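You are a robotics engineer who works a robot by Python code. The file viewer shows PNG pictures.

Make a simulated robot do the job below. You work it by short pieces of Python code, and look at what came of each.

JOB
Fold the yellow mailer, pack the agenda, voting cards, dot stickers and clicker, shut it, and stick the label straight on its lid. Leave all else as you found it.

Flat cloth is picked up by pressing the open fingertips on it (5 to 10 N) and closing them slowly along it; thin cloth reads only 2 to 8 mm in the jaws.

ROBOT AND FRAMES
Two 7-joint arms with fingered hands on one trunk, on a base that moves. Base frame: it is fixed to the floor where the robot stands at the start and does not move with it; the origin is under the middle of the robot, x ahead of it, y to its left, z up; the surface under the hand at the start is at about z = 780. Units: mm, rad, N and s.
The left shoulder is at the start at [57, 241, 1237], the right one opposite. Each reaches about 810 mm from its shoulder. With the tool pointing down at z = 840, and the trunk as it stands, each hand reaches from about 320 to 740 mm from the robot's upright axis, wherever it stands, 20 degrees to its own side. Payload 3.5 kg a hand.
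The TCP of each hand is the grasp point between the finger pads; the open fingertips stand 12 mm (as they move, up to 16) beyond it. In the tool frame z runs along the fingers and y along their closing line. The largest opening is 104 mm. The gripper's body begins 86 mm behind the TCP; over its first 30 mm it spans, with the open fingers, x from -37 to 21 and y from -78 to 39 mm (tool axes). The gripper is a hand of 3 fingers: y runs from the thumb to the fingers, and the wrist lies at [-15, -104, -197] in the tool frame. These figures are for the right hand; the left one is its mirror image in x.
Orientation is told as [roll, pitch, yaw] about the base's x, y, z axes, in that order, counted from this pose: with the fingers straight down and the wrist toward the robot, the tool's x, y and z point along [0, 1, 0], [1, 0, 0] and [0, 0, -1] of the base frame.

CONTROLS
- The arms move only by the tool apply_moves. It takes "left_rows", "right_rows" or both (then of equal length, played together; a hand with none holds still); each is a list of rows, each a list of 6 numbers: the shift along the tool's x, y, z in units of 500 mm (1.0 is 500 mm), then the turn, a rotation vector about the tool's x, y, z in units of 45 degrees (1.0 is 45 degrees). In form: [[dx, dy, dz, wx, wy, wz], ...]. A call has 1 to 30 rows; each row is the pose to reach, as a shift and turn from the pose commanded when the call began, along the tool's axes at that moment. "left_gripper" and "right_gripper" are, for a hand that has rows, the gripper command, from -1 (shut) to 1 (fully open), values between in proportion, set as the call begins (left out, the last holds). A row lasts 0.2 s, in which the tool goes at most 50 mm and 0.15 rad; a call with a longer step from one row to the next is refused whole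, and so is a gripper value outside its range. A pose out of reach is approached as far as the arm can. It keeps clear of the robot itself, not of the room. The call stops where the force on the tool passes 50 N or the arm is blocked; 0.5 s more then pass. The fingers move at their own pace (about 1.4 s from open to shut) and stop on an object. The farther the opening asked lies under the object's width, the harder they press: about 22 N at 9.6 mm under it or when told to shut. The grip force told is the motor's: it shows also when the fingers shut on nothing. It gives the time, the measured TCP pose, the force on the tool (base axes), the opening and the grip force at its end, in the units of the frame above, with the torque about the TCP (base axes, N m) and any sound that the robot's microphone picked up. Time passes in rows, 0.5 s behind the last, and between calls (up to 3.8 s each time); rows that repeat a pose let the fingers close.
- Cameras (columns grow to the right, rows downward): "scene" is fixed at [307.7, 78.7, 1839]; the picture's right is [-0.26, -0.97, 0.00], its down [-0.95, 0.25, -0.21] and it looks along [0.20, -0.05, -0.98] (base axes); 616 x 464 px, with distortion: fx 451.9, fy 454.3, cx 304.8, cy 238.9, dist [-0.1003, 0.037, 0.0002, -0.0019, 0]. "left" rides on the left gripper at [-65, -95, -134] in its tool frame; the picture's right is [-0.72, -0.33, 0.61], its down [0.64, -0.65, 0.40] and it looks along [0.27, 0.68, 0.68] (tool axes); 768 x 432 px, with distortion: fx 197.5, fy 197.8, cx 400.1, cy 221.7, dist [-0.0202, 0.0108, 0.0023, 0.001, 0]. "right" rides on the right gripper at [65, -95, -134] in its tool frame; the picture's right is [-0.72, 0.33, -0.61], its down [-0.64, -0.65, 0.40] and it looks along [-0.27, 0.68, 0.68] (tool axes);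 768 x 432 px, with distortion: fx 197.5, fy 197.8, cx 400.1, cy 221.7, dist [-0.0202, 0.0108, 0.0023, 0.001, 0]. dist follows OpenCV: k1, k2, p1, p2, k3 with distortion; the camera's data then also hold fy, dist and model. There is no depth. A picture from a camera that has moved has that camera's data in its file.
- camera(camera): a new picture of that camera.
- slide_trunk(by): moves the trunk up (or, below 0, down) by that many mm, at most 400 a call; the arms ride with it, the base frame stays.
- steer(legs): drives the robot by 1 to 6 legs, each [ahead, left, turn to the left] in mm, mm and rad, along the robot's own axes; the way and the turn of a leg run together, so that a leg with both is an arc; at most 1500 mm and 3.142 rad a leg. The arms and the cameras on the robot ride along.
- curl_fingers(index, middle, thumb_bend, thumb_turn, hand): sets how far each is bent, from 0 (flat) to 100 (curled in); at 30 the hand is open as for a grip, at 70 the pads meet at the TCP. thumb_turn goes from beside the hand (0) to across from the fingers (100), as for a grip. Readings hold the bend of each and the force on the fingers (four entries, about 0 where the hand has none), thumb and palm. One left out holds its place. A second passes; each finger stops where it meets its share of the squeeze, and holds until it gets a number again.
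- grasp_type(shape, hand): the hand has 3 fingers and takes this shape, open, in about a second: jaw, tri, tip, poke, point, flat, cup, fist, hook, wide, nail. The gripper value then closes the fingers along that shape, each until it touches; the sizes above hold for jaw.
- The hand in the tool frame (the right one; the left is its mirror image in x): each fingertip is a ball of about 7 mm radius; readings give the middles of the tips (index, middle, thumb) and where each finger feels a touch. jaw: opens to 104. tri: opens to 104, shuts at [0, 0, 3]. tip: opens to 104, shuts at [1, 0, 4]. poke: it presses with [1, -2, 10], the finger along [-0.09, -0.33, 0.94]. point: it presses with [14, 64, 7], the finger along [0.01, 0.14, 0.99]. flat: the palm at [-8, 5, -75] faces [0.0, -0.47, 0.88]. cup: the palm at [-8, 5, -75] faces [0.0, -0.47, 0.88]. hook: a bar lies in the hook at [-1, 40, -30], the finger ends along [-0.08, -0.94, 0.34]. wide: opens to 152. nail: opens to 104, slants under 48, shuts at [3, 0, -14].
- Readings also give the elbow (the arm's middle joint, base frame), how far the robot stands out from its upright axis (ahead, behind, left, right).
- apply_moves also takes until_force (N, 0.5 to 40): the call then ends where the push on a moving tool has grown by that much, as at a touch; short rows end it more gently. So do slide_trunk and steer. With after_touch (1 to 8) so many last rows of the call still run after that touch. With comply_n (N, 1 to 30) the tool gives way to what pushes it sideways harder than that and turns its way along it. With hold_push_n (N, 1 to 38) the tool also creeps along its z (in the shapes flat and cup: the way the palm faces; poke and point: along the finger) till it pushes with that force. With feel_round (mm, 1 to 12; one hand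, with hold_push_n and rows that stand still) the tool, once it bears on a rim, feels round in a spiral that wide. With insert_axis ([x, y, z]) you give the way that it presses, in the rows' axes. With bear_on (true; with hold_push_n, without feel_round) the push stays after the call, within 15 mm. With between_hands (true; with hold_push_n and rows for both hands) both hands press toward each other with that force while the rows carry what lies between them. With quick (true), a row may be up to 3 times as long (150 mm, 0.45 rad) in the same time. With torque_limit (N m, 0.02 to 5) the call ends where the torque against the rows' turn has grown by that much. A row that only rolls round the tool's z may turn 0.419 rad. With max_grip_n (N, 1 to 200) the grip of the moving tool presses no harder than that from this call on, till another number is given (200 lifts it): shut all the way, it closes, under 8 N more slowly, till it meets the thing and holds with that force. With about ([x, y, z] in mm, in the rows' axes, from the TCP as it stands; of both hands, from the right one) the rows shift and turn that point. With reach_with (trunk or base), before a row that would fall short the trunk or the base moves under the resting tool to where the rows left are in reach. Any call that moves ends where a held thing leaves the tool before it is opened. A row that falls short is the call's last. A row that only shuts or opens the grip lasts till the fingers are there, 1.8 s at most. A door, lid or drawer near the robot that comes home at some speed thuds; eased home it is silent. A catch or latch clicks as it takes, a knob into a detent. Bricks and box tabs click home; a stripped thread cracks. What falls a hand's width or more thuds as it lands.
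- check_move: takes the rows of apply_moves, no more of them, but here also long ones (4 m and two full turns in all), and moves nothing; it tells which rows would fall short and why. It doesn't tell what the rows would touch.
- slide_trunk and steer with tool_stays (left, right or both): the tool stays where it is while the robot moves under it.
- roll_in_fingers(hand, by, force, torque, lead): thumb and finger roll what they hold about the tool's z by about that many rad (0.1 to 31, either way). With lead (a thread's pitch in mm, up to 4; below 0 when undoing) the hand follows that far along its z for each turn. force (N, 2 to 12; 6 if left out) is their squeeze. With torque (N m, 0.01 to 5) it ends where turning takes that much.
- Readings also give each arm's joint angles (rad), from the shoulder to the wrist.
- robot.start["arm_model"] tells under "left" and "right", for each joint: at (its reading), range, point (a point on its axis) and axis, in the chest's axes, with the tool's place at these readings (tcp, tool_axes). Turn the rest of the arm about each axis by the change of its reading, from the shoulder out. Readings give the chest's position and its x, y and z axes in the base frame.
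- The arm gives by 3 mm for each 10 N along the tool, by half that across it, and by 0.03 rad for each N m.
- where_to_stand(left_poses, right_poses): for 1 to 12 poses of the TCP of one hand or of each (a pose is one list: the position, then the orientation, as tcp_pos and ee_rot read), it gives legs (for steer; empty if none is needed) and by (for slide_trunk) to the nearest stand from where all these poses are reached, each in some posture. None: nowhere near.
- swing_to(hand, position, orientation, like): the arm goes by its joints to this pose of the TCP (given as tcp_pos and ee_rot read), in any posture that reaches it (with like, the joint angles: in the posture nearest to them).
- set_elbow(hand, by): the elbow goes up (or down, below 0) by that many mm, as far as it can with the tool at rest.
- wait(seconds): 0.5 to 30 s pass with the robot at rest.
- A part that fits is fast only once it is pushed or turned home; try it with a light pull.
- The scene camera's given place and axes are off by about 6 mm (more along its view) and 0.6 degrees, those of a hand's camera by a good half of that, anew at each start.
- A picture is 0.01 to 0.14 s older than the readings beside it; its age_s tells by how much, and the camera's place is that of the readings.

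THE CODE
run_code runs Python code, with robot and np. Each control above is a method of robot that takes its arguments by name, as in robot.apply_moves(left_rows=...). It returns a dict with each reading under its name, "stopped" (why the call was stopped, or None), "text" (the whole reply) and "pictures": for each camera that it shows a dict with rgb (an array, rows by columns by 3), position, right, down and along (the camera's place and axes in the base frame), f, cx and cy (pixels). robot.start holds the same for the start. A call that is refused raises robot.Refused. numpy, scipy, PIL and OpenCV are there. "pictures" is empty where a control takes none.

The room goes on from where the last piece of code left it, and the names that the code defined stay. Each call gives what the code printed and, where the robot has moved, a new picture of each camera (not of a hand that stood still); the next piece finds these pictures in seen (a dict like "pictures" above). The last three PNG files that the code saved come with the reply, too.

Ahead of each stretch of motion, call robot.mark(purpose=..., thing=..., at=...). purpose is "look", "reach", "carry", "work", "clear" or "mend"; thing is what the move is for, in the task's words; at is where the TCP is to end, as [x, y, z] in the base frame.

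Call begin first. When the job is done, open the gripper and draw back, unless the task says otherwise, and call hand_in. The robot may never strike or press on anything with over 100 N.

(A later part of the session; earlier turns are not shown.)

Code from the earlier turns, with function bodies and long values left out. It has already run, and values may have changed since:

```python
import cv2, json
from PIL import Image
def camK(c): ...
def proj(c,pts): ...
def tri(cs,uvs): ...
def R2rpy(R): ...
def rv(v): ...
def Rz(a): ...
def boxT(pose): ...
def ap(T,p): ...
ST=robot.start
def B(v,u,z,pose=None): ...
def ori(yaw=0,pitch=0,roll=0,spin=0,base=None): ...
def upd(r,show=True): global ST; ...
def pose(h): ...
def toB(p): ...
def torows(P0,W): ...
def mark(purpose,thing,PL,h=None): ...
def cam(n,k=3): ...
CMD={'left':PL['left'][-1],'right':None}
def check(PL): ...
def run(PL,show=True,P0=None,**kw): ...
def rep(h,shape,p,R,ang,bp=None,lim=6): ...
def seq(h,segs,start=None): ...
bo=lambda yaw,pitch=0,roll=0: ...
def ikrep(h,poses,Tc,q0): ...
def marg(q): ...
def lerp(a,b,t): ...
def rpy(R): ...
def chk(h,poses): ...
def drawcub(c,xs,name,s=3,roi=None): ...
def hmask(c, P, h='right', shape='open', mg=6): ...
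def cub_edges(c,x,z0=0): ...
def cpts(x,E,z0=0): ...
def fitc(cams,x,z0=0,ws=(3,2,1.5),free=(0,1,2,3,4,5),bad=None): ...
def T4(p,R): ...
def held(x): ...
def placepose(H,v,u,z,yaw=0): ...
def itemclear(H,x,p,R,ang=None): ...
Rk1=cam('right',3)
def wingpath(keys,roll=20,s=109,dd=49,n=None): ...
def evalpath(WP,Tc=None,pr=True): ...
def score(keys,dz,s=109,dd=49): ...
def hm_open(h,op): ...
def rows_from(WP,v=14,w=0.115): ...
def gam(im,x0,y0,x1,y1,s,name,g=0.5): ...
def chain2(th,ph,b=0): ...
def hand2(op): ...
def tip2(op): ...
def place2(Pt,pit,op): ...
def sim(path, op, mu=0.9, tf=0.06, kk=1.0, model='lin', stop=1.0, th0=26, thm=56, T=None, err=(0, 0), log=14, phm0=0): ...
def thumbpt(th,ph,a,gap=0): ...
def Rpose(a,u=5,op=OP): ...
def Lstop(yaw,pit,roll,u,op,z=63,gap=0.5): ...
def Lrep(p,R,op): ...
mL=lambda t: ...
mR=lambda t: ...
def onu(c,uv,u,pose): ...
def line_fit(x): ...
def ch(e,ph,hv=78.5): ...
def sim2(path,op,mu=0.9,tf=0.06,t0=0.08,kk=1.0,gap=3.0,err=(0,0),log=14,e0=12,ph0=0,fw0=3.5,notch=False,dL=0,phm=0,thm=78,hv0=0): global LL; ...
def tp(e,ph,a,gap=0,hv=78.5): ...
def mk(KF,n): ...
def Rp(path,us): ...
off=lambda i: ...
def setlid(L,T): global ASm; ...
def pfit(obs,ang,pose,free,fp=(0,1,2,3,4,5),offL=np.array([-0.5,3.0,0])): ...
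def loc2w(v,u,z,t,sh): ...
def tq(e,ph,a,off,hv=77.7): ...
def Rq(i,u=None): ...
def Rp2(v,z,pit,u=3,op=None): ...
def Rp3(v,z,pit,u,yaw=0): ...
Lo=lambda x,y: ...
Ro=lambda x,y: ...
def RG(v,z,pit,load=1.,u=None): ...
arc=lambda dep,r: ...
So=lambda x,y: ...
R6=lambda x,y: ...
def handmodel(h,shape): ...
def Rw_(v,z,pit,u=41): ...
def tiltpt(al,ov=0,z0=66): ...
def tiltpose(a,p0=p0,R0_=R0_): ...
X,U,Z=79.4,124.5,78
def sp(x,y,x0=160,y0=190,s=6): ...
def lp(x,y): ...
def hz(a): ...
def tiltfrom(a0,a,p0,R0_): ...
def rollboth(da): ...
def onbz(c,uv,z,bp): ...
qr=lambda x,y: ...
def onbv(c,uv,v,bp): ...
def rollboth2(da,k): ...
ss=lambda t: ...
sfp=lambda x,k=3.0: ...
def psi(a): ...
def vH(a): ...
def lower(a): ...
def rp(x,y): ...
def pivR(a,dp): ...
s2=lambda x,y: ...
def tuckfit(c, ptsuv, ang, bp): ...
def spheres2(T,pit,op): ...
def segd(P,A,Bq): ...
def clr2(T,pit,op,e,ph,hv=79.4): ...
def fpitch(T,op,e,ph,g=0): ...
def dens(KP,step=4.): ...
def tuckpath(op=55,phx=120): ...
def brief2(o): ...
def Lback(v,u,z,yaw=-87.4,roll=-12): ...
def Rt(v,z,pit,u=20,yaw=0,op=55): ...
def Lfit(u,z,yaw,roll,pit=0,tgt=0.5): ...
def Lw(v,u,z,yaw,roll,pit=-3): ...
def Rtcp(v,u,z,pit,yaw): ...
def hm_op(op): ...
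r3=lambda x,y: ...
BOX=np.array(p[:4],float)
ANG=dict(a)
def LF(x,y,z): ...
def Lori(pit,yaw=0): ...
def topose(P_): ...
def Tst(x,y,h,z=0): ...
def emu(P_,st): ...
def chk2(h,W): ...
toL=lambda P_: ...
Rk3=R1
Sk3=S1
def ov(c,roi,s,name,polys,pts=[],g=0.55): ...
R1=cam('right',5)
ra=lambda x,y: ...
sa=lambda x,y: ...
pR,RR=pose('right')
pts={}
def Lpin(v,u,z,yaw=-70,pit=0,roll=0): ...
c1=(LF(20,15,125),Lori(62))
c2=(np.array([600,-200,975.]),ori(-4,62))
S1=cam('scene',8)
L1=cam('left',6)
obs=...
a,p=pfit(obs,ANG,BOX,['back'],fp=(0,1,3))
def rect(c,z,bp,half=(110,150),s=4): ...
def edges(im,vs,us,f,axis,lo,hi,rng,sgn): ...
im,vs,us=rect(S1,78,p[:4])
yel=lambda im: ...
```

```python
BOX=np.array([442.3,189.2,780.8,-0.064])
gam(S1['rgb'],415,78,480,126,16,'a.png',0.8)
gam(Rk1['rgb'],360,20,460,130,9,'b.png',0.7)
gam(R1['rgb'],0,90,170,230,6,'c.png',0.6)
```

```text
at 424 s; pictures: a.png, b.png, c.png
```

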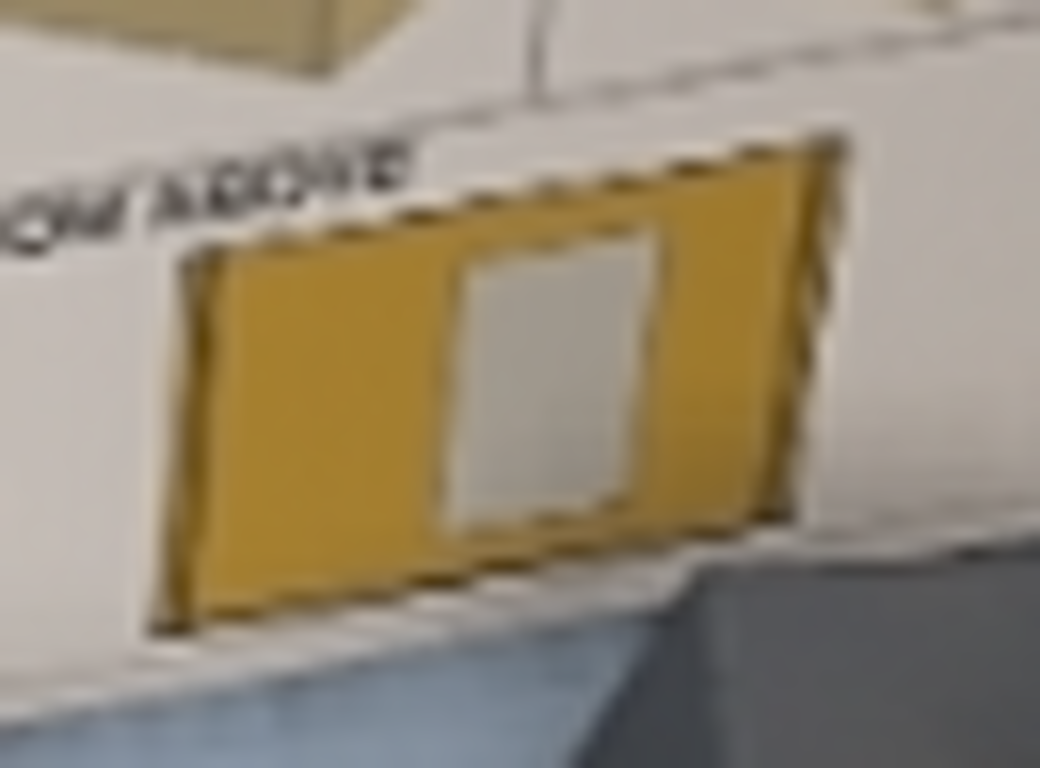

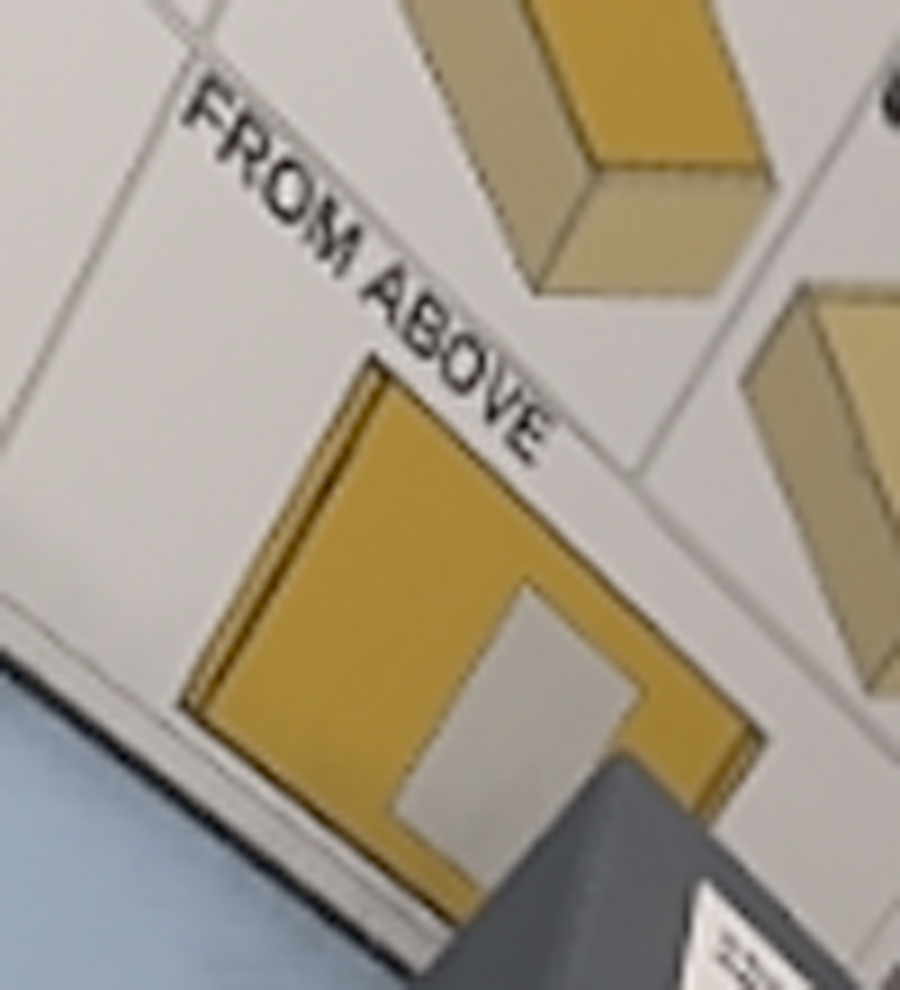

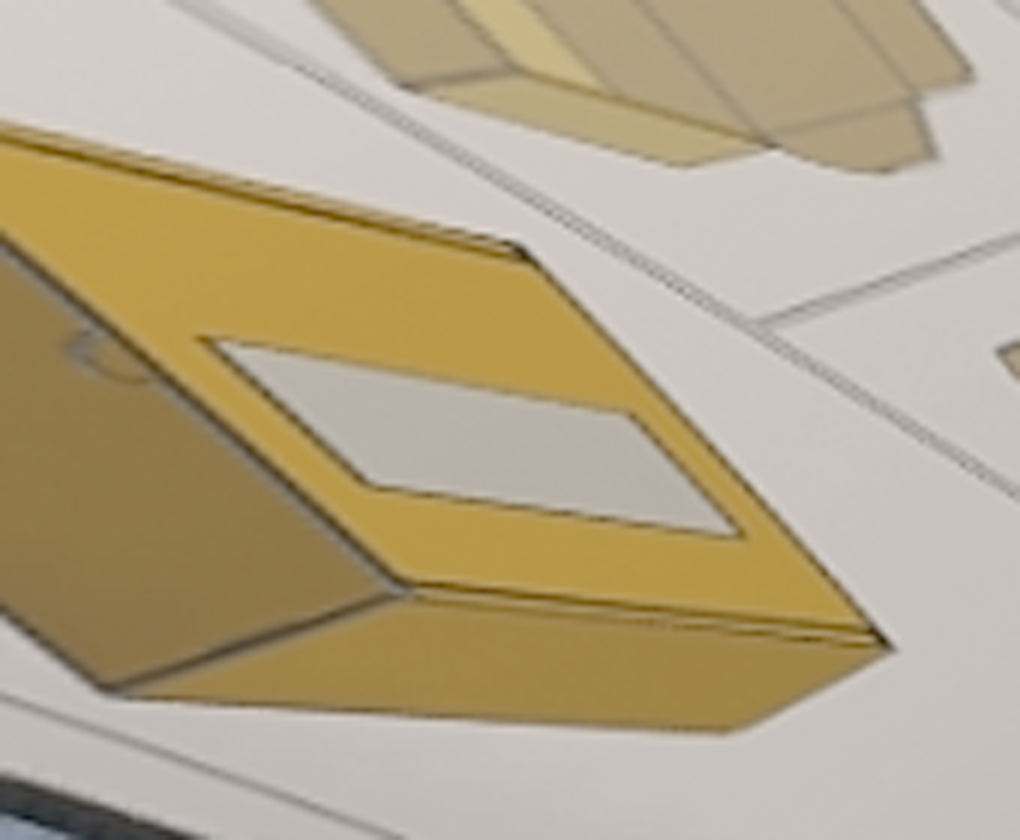

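```python
def und(c,uv):
    K,d_=camK(c); return cv2.undistortPoints(np.array(uv,float).reshape(-1,1,2),K,d_).reshape(-1,2)
def homo(c,src,dst,qs):
    H,_=cv2.findHomography(und(c,src),np.array(dst,float)); return cv2.perspectiveTransform(und(c,qs).reshape(-1,1,2),H).reshape(-1,2).round(1)
f1=lambda L_:[(415+x/16-0.5,78+y/16-0.5) for x,y in L_]
print(homo(S1,f1([(183,255),(850,132),(800,522),(145,638)]),[(81,124.5),(81,-124.5),(-81,-124.5),(-81,124.5)],f1([(458,262),(668,225),(638,500),(437,538)])))
gam(Sk3['rgb'],415,78,480,126,16,'a.png',0.8)
gam(R1['rgb'],0,90,170,230,6,'c.png',0.6)
gam(Rk3['rgb'],110,90,245,190,8,'b.png',0.6)
```

```text
[[ 56.5  18.7]
 [ 55.9 -59.8]
 [-59.2 -61. ]
 [-60.1  14.9]]
at 424 s; pictures: a.png, c.png, b.png
```

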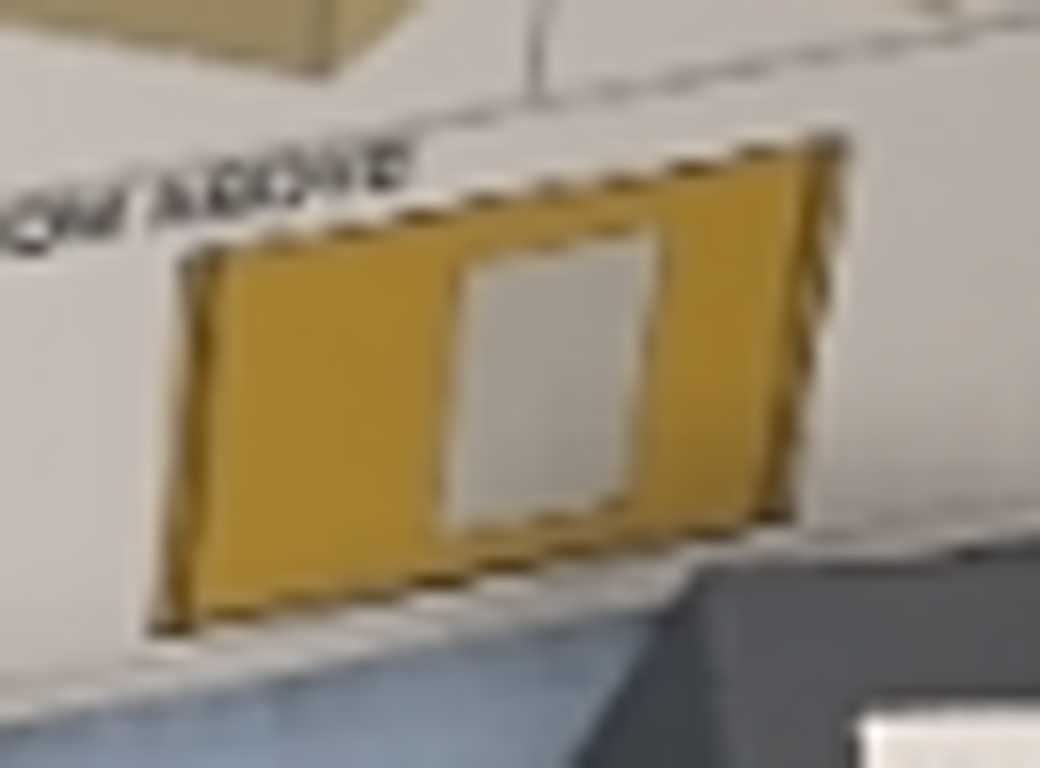

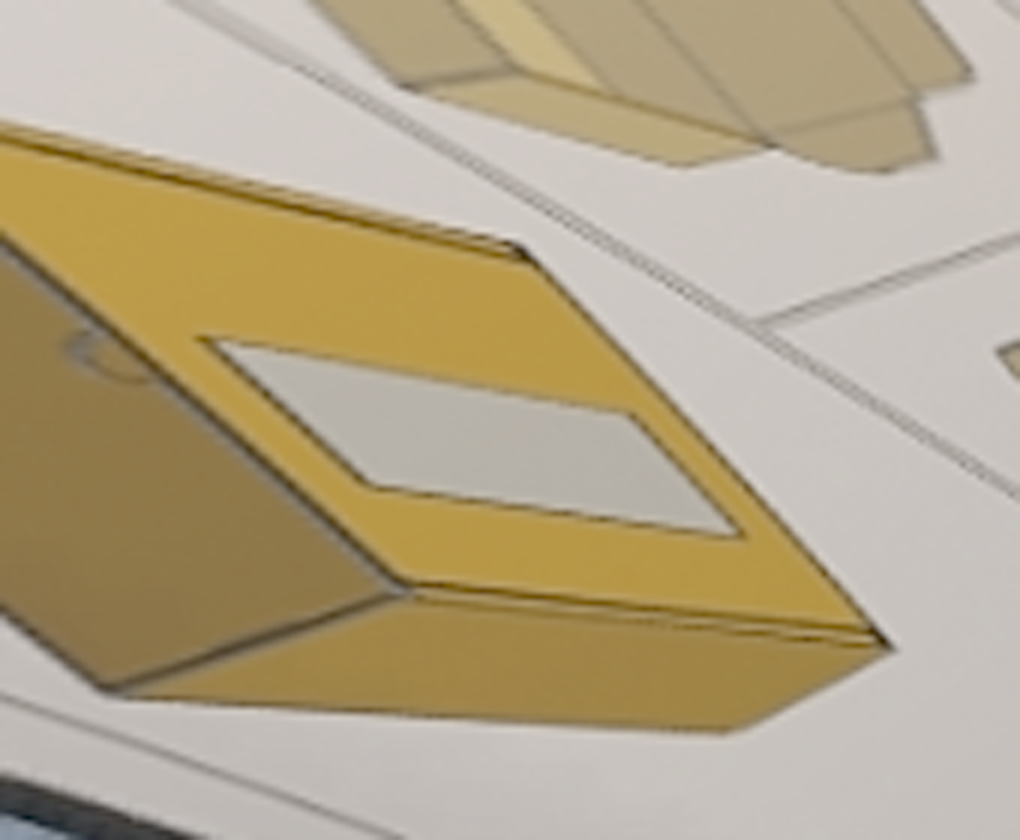

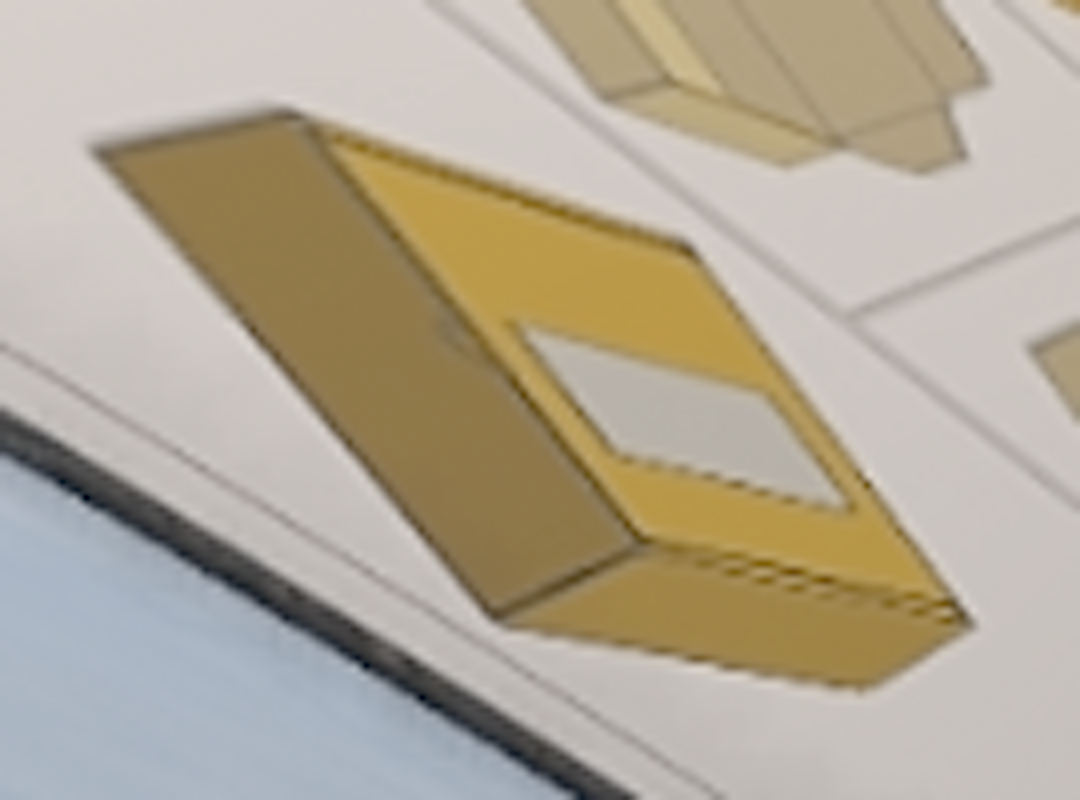

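```python
f2=lambda L_:[(110+x/8-0.5,90+y/8-0.5) for x,y in L_]
print(homo(Rk3,f2([(692,245),(975,626),(642,547),(303,118)]),[(81,124.5),(81,-124.5),(-81,-124.5),(-81,124.5)],f2([(765,390),(853,513),(620,457),(510,320),(470,345)])))
f3=lambda L_:[(360+x/9-0.5,20+y/9-0.5) for x,y in L_]
# top view from the hand camera: three box corners + label edge slope
from scipy.optimize import least_squares as lsq
src=und(Rk1,f3([(373,355),(767,738),(178,708),(527,578),(645,692),(392,812)]))
def ff(x):
    H=np.r_[x[:8],1].reshape(3,3); vc,uc=x[8:10]
    D=np.array([(81,124.5),(81,-124.5),(-81,124.5),(vc+57,uc+38),(vc+57,uc-38),(vc-57,uc+38)])/100
    return (cv2.perspectiveTransform(D.reshape(-1,1,2),H).reshape(-1,2)-src).ravel()*200
H0,_=cv2.findHomography(np.array([(81,124.5),(81,-124.5),(-81,124.5),(57,16),(57,-60),(-57,16)])/100,src)
s=lsq(ff,np.r_[H0.ravel()[:8],0,-22]); print(s.x[8:].round(1),np.abs(s.fun).max())
```

```text
[[ 58.7  23.1]
 [ 56.4 -57.3]
 [-55.4 -61. ]
 [-57.4  20.2]
 [-88.7  -7.3]]
[  1.5 -21.8] 0.08628797926804044
at 424 s; pictures: none, as the robot has not moved
```

```python
UL=-21.
hov=(B(-20,UL,168),ori(0,66))
Wc=[(LF(22,10,122),Lori(61.5)),(np.array([600,-250,975.]),ori(-6,62)),(B(55,-230,195),ori(0,63)),(B(0,-80,185),ori(0,65)),hov]
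CMD['right']=None
WR_=seq('right',[(Wc,40,0.12,2)]); PL={'right':WR_}; print(check(PL))
for pit in (60,66):
    lay=[(B(v,UL,z),ori(0,pit)) for v,z in ((-20,168),(-22,145),(-32,120),(-39,102),(-45,98),(-60,98),(-75,100))]
    t=robot.check_move(right_rows=torows(pose('right'),WR_+lay))['text'].split('\n')[0]; print(pit,len(WR_),t[:220])
```

```text
19 rows; every row is in reach
60 19 every row is in reach
66 19 every row is in reach
at 424 s; pictures: scene
```

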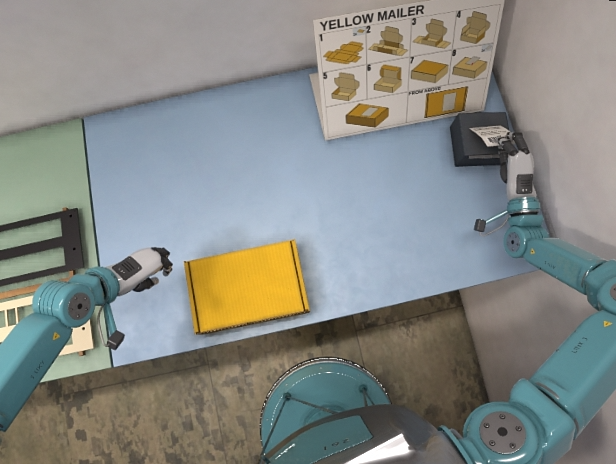

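```python
hov=(B(-20,UL,174),ori(0,66))
Wc=[(LF(22,10,125),Lori(61.5)),(np.array([600,-250,980.]),ori(-6,62)),(B(55,-230,198),ori(0,63)),(B(0,-80,190),ori(0,65)),hov]
p,R=pose('right'); WR_=seq('right',[(Wc,40,0.12,2)],start=(p,R))
# gentle start and end
WR_=[lerp((p,R),WR_[0],0.4)]+WR_[:-1]+[lerp(WR_[-2],WR_[-1],0.7),WR_[-1]]
PL={'right':WR_}; t=robot.check_move(right_rows=torows((p,R),WR_))['text']; print(t[:60])
if t.startswith('every'):
    mark('carry','label',PL)
    r=run(PL,P0={'right':(p,R)})
    R1=cam('right',5); S1=cam('scene',6); L1=cam('left',5)
    gam(R1['rgb'],230,170,470,400,4.5,'a.png',0.5)
    gam(L1['rgb'],420,40,700,300,4,'b.png',0.7)
    gam(S1['rgb'],175,225,325,365,7,'c.png',0.8)
```

```text
every row is in reach
right fingertips at the last pose, as 
t 428.3 stopped: None {}
  l box [ 38.  153.  178.3] rot [ 0.    0.   -0.96] F [-0.3, 0.5, 0.3] T [-0.04, -0.02, -0.03] open 10.5 grip 0.0 ff [0.1, 0.0, 0.0, 0.0, 0.1, 0.0] q [ 1.99  0.62 -2.23  1.57 -0.88  0.54  2.49]
  r box [-18.8 -20.6 175.4] rot [-0.   -1.14 -0.06] F [-0.4, 0.8, 0.4] T [-0.01, 0.05, -0.02] open 0.0 grip 16.0 ff [9.2, 5.5, 0.0, 0.0, 15.0, 0.0] q [ 0.54  0.14 -1.46  1.77 -1.38 -1.73  1.43]
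  >> ['stops so far: 1, the hardest at 51 N']
at 428 s; pictures: scene, right, a.png, b.png, c.png
```

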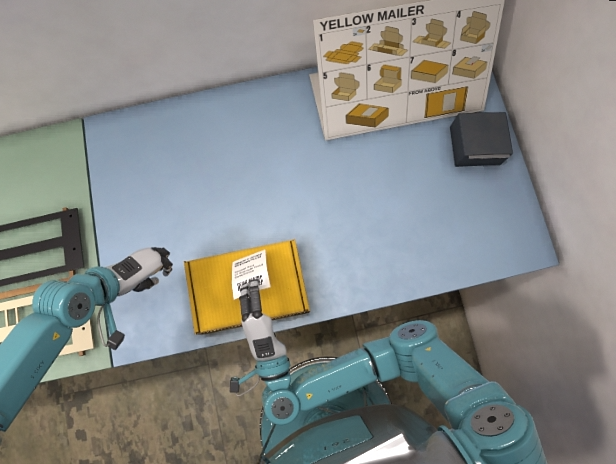

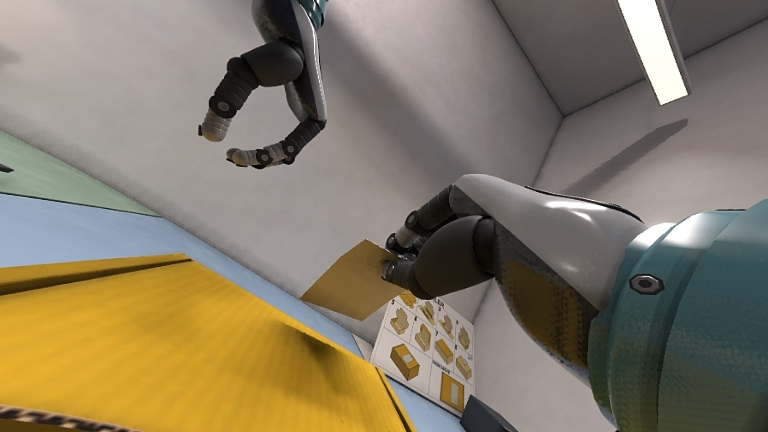

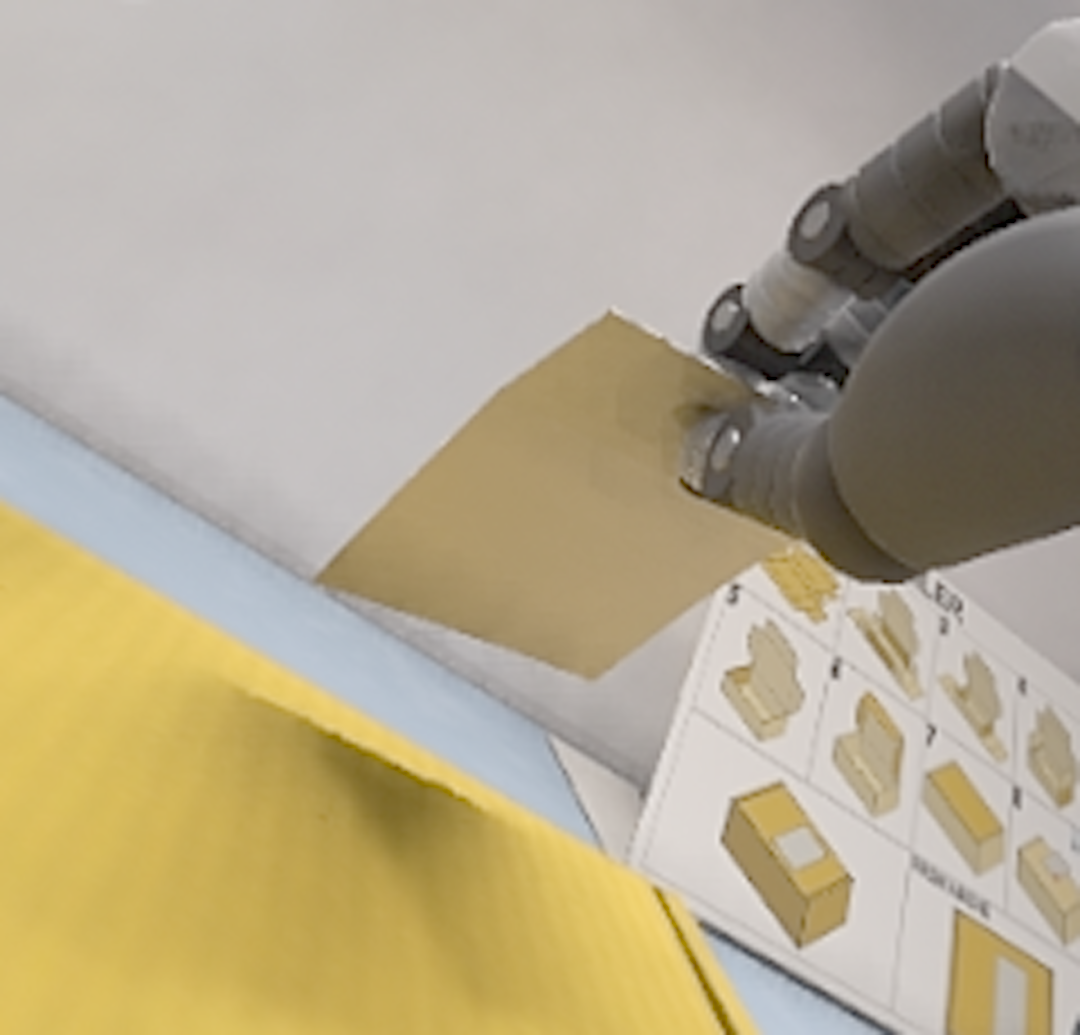

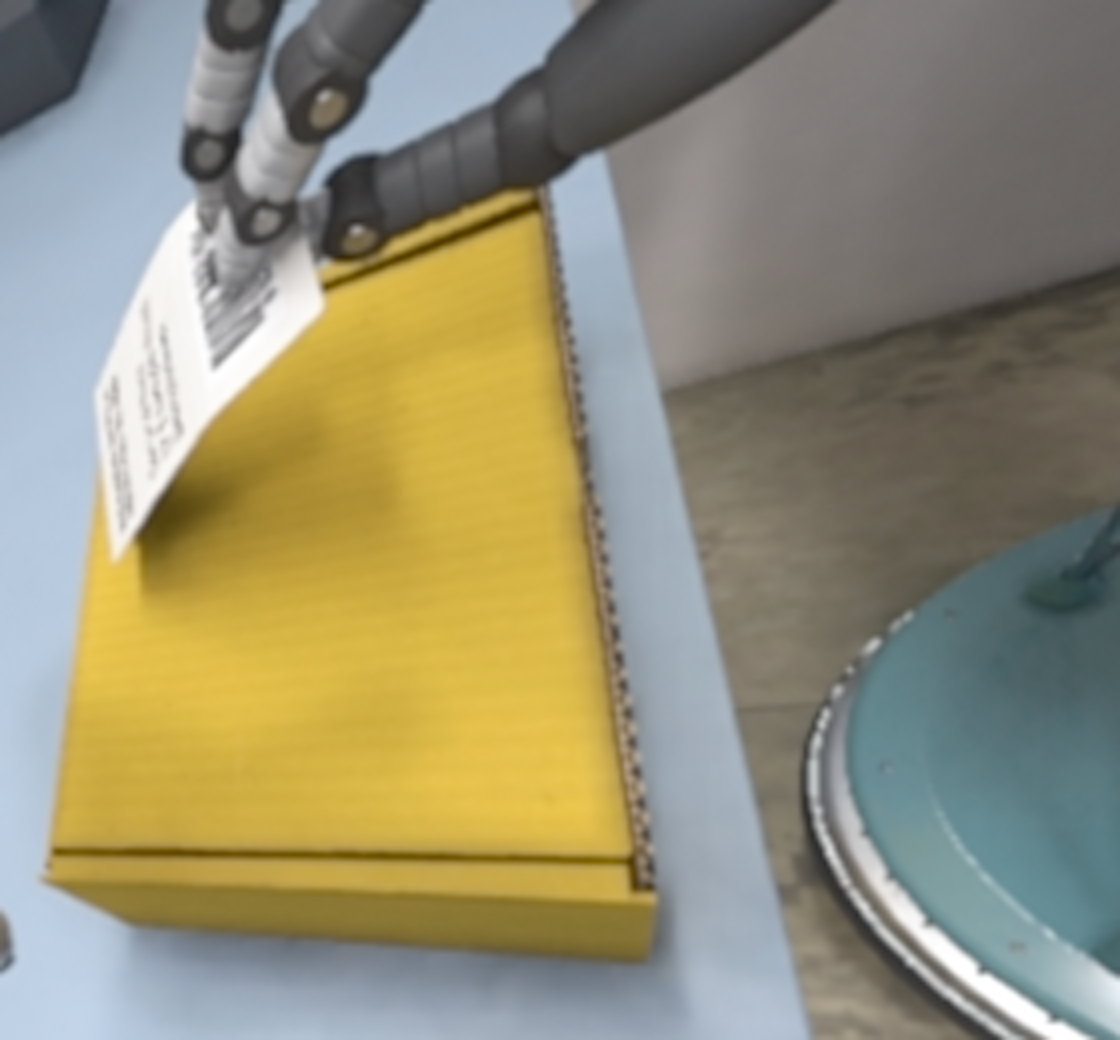

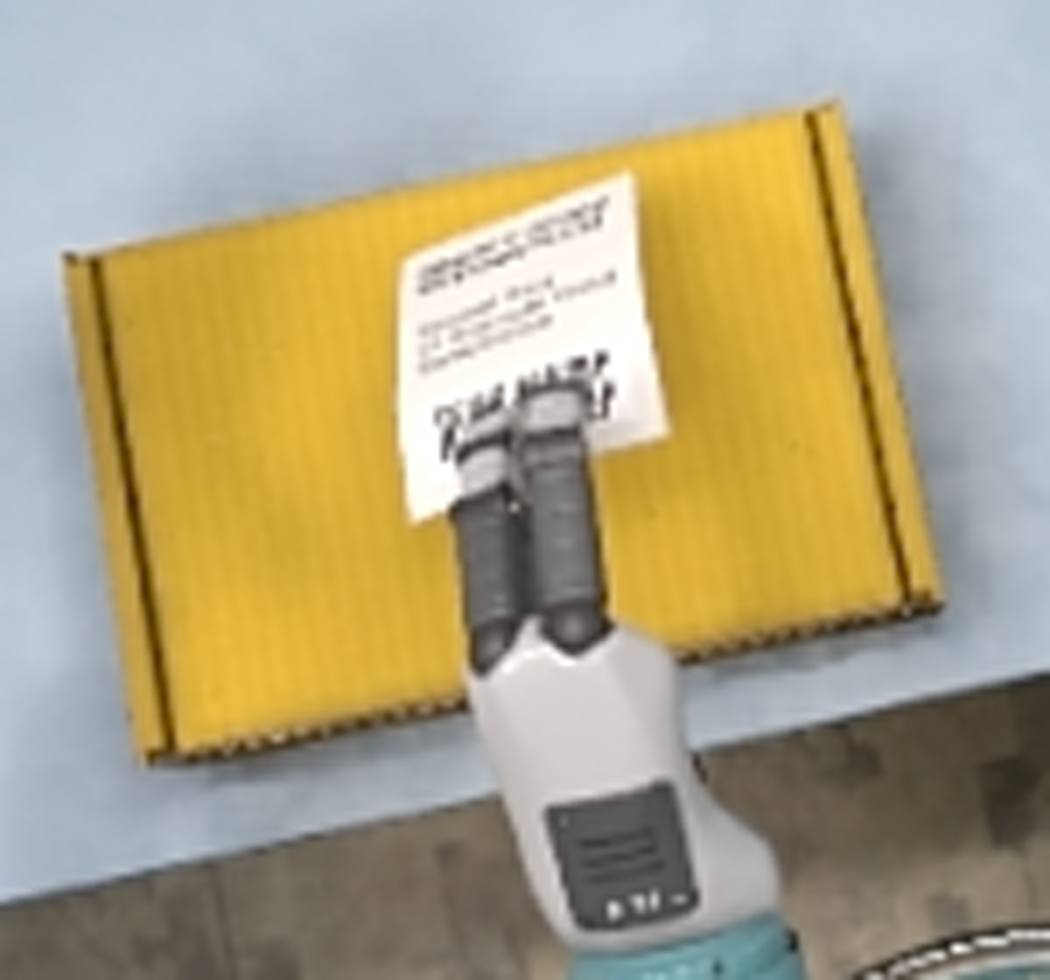

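```python
r=upd(robot.wait(seconds=0.5)); print(ST['right_fingertips'],ST['right_touch'])
R1=cam('right',5); S1=cam('scene',8); L1=cam('left',6)
gam(R1['rgb'],280,210,430,340,8,'a.png',0.5)
gam(L1['rgb'],430,70,530,190,9,'b.png',0.9)
gam(S1['rgb'],220,240,285,310,15,'c.png',1.0)
```

```text
t 428.8 stopped: None {}
  l box [ 38.  153.  178.5] rot [ 0.    0.   -0.96] F [0.1, 0.4, -0.5] T [-0.01, 0.05, 0.02] open 10.5 grip 0.1 ff [0.0, 0.0, 0.1, 0.0, 0.1, 0.0] q [ 1.99  0.62 -2.23  1.57 -0.88  0.54  2.49]
  r box [-18.7 -20.6 175.4] rot [-0.   -1.14 -0.06] F [0.0, 0.8, -0.4] T [0.01, -0.02, 0.02] open 0.0 grip 15.7 ff [9.5, 5.6, 0.0, 0.0, 15.0, 0.0] q [ 0.54  0.14 -1.46  1.77 -1.38 -1.73  1.43]
[[8.1, 2.1, 3.5], [-10.7, 5.9, 2.0], [0.0, -6.5, 2.5]] [[6.7, -2.0, 2.6], [-11.8, 0.1, 2.0], [0.7, -1.9, 2.5]]
at 429 s; pictures: scene, a.png, b.png, c.png
```

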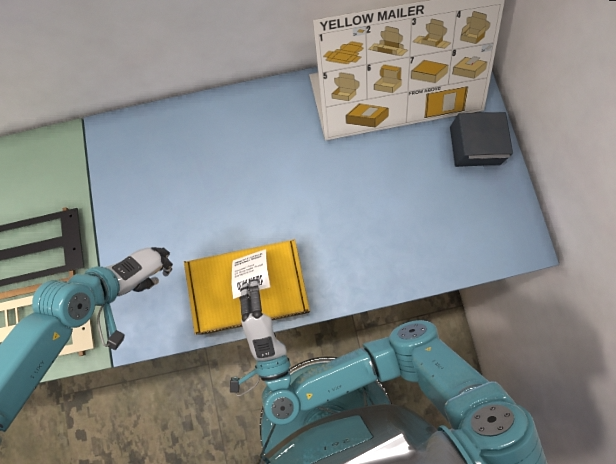

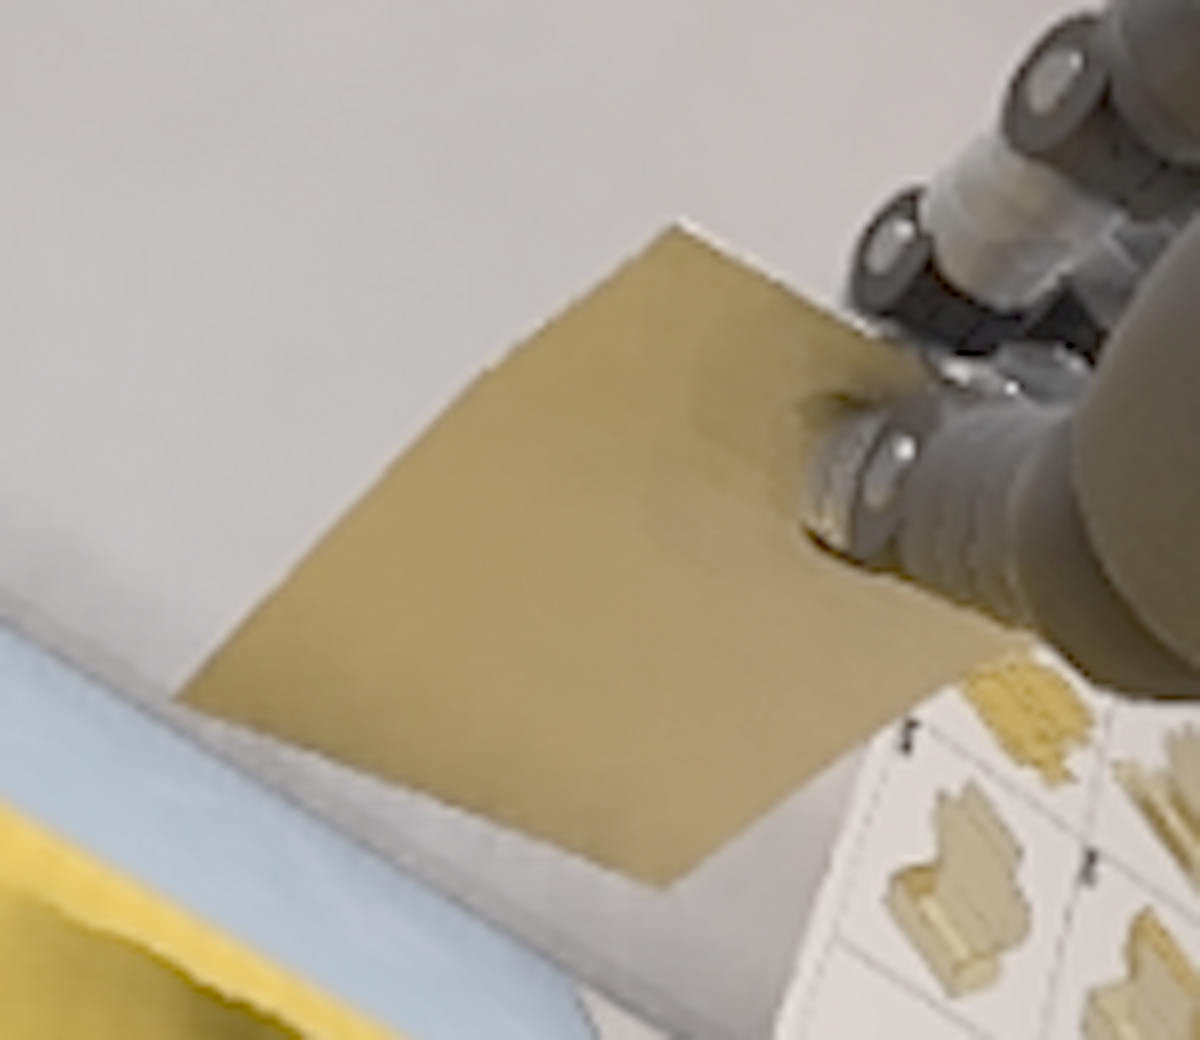

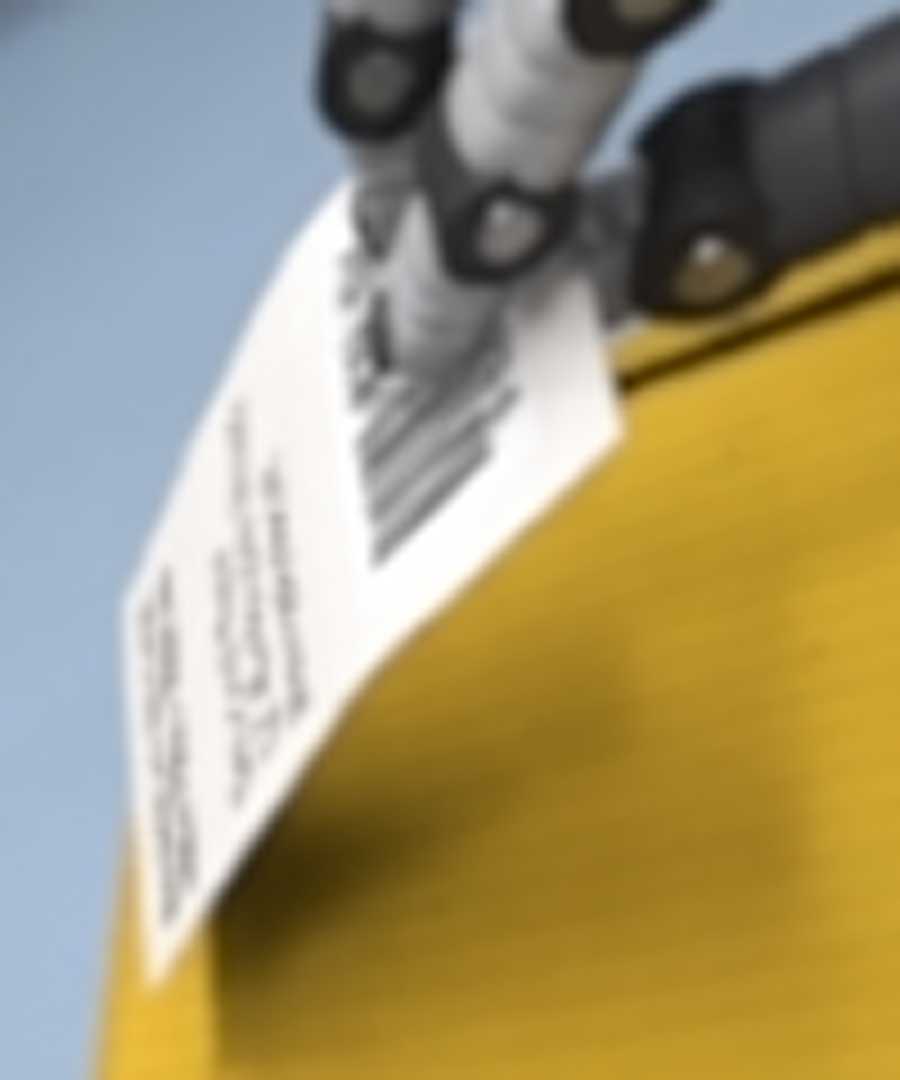

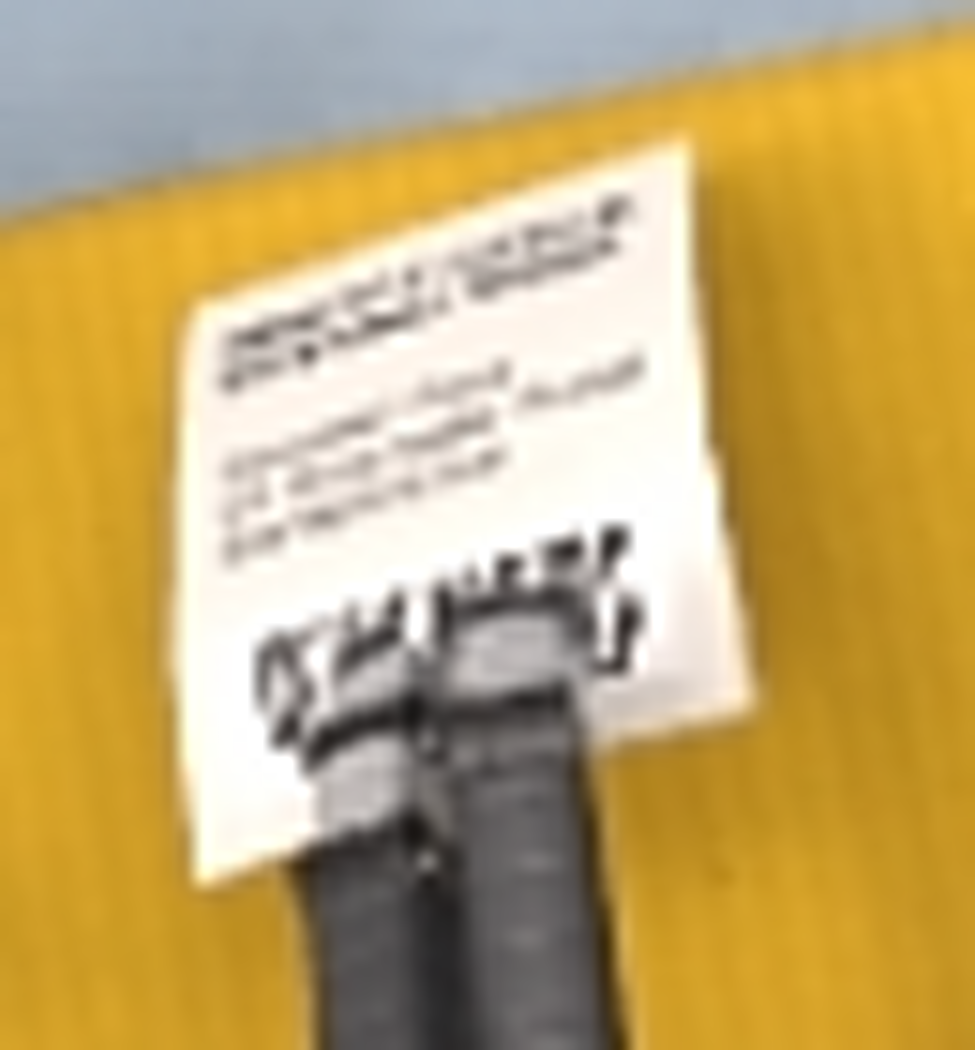

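```python
fr=lambda x,y:(280+x/8-0.5,210+y/8-0.5); fl=lambda x,y:(430+x/9-0.5,70+y/9-0.5); fs=lambda x,y:(220+x/15-0.5,240+y/15-0.5)
Lc=dict(L1); Lc['position']=np.array(L1['position'])-np.array([-0.5,3,0])
OB={'NL':[(R1,fr(678,221)),(Lc,fl(627,438)),(S1,fs(196,892))],
    'FL':[(R1,fr(168,699)),(Lc,fl(151,995)),(S1,fs(187,304))],
    'FR':[(R1,fr(666,891)),(Lc,fl(121,603)),(S1,fs(691,132))],
    'NR':[(S1,fs(761,709))]}
for k,o in OB.items():
    if len(o)>1:
        P_,e=tri([c for c,_ in o],[u for _,u in o]); pts[k]=P_; print(k,toB(P_).round(1),np.round(e,1))
P_,e=tri([R1,Lc,S1],[fr(483,372),fl(372,675),fs(173,660)]); print('kink',toB(P_).round(1),np.round(e,1),np.linalg.norm(P_-pts['NL']).round(1),np.linalg.norm(P_-pts['FL']).round(1))
LW,LLn=76,114
def labmodel(x,s1=38.):
    # x: near-edge centre (box frame), yaw, roll, slope, two bends
    R=Rz(x[3])@rv([x[4],0,0]); c=np.array(x[:3]); out=[]; a=x[5]
    for L_,b in ((0,0),(s1,0),((LLn-s1)/2,x[6]),((LLn-s1)/2,x[7])):
        a+=b; c=c+R@np.array([np.cos(a),0,-np.sin(a)])*L_; out.append([c+R@[0,LW/2,0],c-R@[0,LW/2,0]])
    return np.array(out)
def fitlab(OB,x0,extra=[]):
    idx={'NL':(0,0),'NR':(0,1),'FL':(3,0),'FR':(3,1),'KL':(1,0)}
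    def f(x):
        M=labmodel(x); r=[(x[6:8]-[0.2,0.08])*4]
        for k,o in OB.items():
            for c,uv in o:
                P_=ap(boxT(BOX),M[idx[k]]); r.append((proj(c,P_[None])[0]-uv)*min(1.6,np.linalg.norm(P_-c['position'])/c['f']))
        return np.concatenate(r)
    s=lsq(f,x0); print('near centre',s.x[:3].round(1),'yaw,roll,slope,b1,b2',np.degrees(s.x[3:]).round(1),'res',np.abs(s.fun[2:]).max().round(1)); return s.x
xl=fitlab({**OB,'KL':[(R1,fr(483,372)),(Lc,fl(372,675))]},np.r_[-30,-21,180,0,0,0.5,0.2,0.05]); print(labmodel(xl).round(1))
pR,RR=pose('right'); print(toB(pR),np.degrees(R2rpy(RR))-[0,0,np.degrees(BOX[3])])
```

```text
NL [-32.9  16.7 175. ] [0.8 0.5 1.1]
FL [ 55.3  14.6 103.2] [0.3 1.1 1.3]
FR [ 63.1 -60.8 115.3] [0.8 1.3 1.1]
kink [ -0.2  17.3 155.8] [0.7 0.5 1. ] 38.0 76.5
near centre [-29.1 -21.1 180.8] yaw,roll,slope,b1,b2 [ 6.  -9.  31.2 11.   3.6] res 1.6
[[[-33.   16.3 174.8]
  [-25.1 -58.4 186.7]]

 [[ -0.4  16.6 155.4]
  [  7.5 -58.  167.3]]

 [[ 28.1  15.6 130.2]
  [ 35.9 -59.  142. ]]

 [[ 54.8  14.2 103.3]
  [ 62.7 -60.5 115.1]]]
[-18.718 -20.639 175.4  ] [ -0.172 -65.604   0.172]
at 429 s; pictures: none, as the robot has not moved
```

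```python
def corrR(xl,RR):
    Rb=Rz(BOX[3]); Q=Rb@(Rz(xl[3])@rv([xl[4],0,0])).T@Rb.T; return Q,Q@RR
Q,RP=corrR(xl,RR)
offN=Rz(BOX[3]).T@Q@(B(*xl[:3])-pR); print('near edge from TCP',offN.round(1),np.degrees(R2rpy(RP)).round(1))
M0=labmodel(np.r_[0,0,0,0,0,xl[5:]]).mean(1); print(M0.round(1))
far=np.array([58.5,UL,78.6])
t_land=far-M0[3]-offN; print('TCP at landing',t_land.round(1))
W=seq('right',[([(B(*(t_land+[0,0,9])),RP)],7,0.06,0)],start=(pR,RR)); PL={'right':W}
h1=M0[1]+offN
def tcp_h(h,slack=1.2): return np.array([far[0]-np.sqrt(76**2-h*h)+slack,UL,78.6+h])-h1
lay=[(B(*tcp_h(h)),RP) for h in (52,40,25,8)]+[(B(-75,UL,100),RP)]
print([toB(x[0]).round(1) for x in lay])
t=robot.check_move(right_rows=torows((pR,RR),W+lay))['text']; print(len(W),t[:200])
print(rep('right',0,*lay[3],ANG,BOX,12))
if t.startswith('every'):
    mark('carry','label',PL)
    r=run(PL,P0={'right':(pR,RR)}); print(ST['right_fingertips'])
    R1=cam('right',5); S1=cam('scene',8); L1=cam('left',6)
    gam(R1['rgb'],280,210,430,340,8,'a.png',0.5)
    gam(L1['rgb'],430,80,530,200,9,'b.png',0.9)
    gam(S1['rgb'],220,240,285,310,15,'c.png',1.0)
```

```text
near edge from TCP [-10.3  -0.2   5.4] [ 20.  -63.3 -27.8]
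[[  0.    0.    0. ]
 [ 32.5   0.  -19.7]
 [ 60.7   0.  -45.2]
 [ 87.1   0.  -72.5]]
TCP at landing [-18.3 -20.8 145.7]
[array([-17.9, -20.8, 144.9]), array([-27.1, -20.8, 132.9]), array([-34.3, -20.8, 117.9]), array([-38.1, -20.8, 100.9]), array([-75., -21., 100.])]
5 every row is in reach
right fingertips at the last pose, as now bent (base frame): [[370.0, 181.0, 882.0], [369.0, 161.0, 882.0], [366.0, 175.0, 873.0]]
{'front/thumb': 1.3, 'lid/thumb': 4.3, 'tuck/thumb': 4.8}
t 430.0 stopped: None {}
  l box [ 38.  153.  178.4] rot [ 0.    0.   -0.96] F [-0.3, -0.4, -1.0] T [-0.04, 0.03, 0.0] open 10.5 grip 0.1 ff [0.0, 0.1, 0.0, 0.0, 0.0, 0.1] q [ 1.99  0.62 -2.23  1.57 -0.88  0.54  2.49]
  r box [-17.9 -20.4 154.8] rot [ 0.35 -1.11 -0.48] F [-0.9, 0.5, 0.7] T [0.01, 0.01, 0.01] open 0.0 grip 15.5 ff [9.8, 5.6, 0.0, 0.1, 15.4, 0.1] q [ 0.45  0.04 -1.38  1.61 -1.46 -1.76  1.62]
  >> ['stops so far: 1, the hardest at 51 N']
[[8.1, 2.1, 3.5], [-10.7, 5.9, 2.0], [0.0, -6.5, 2.5]]
at 430 s; pictures: scene, right, a.png, b.png, c.png
```

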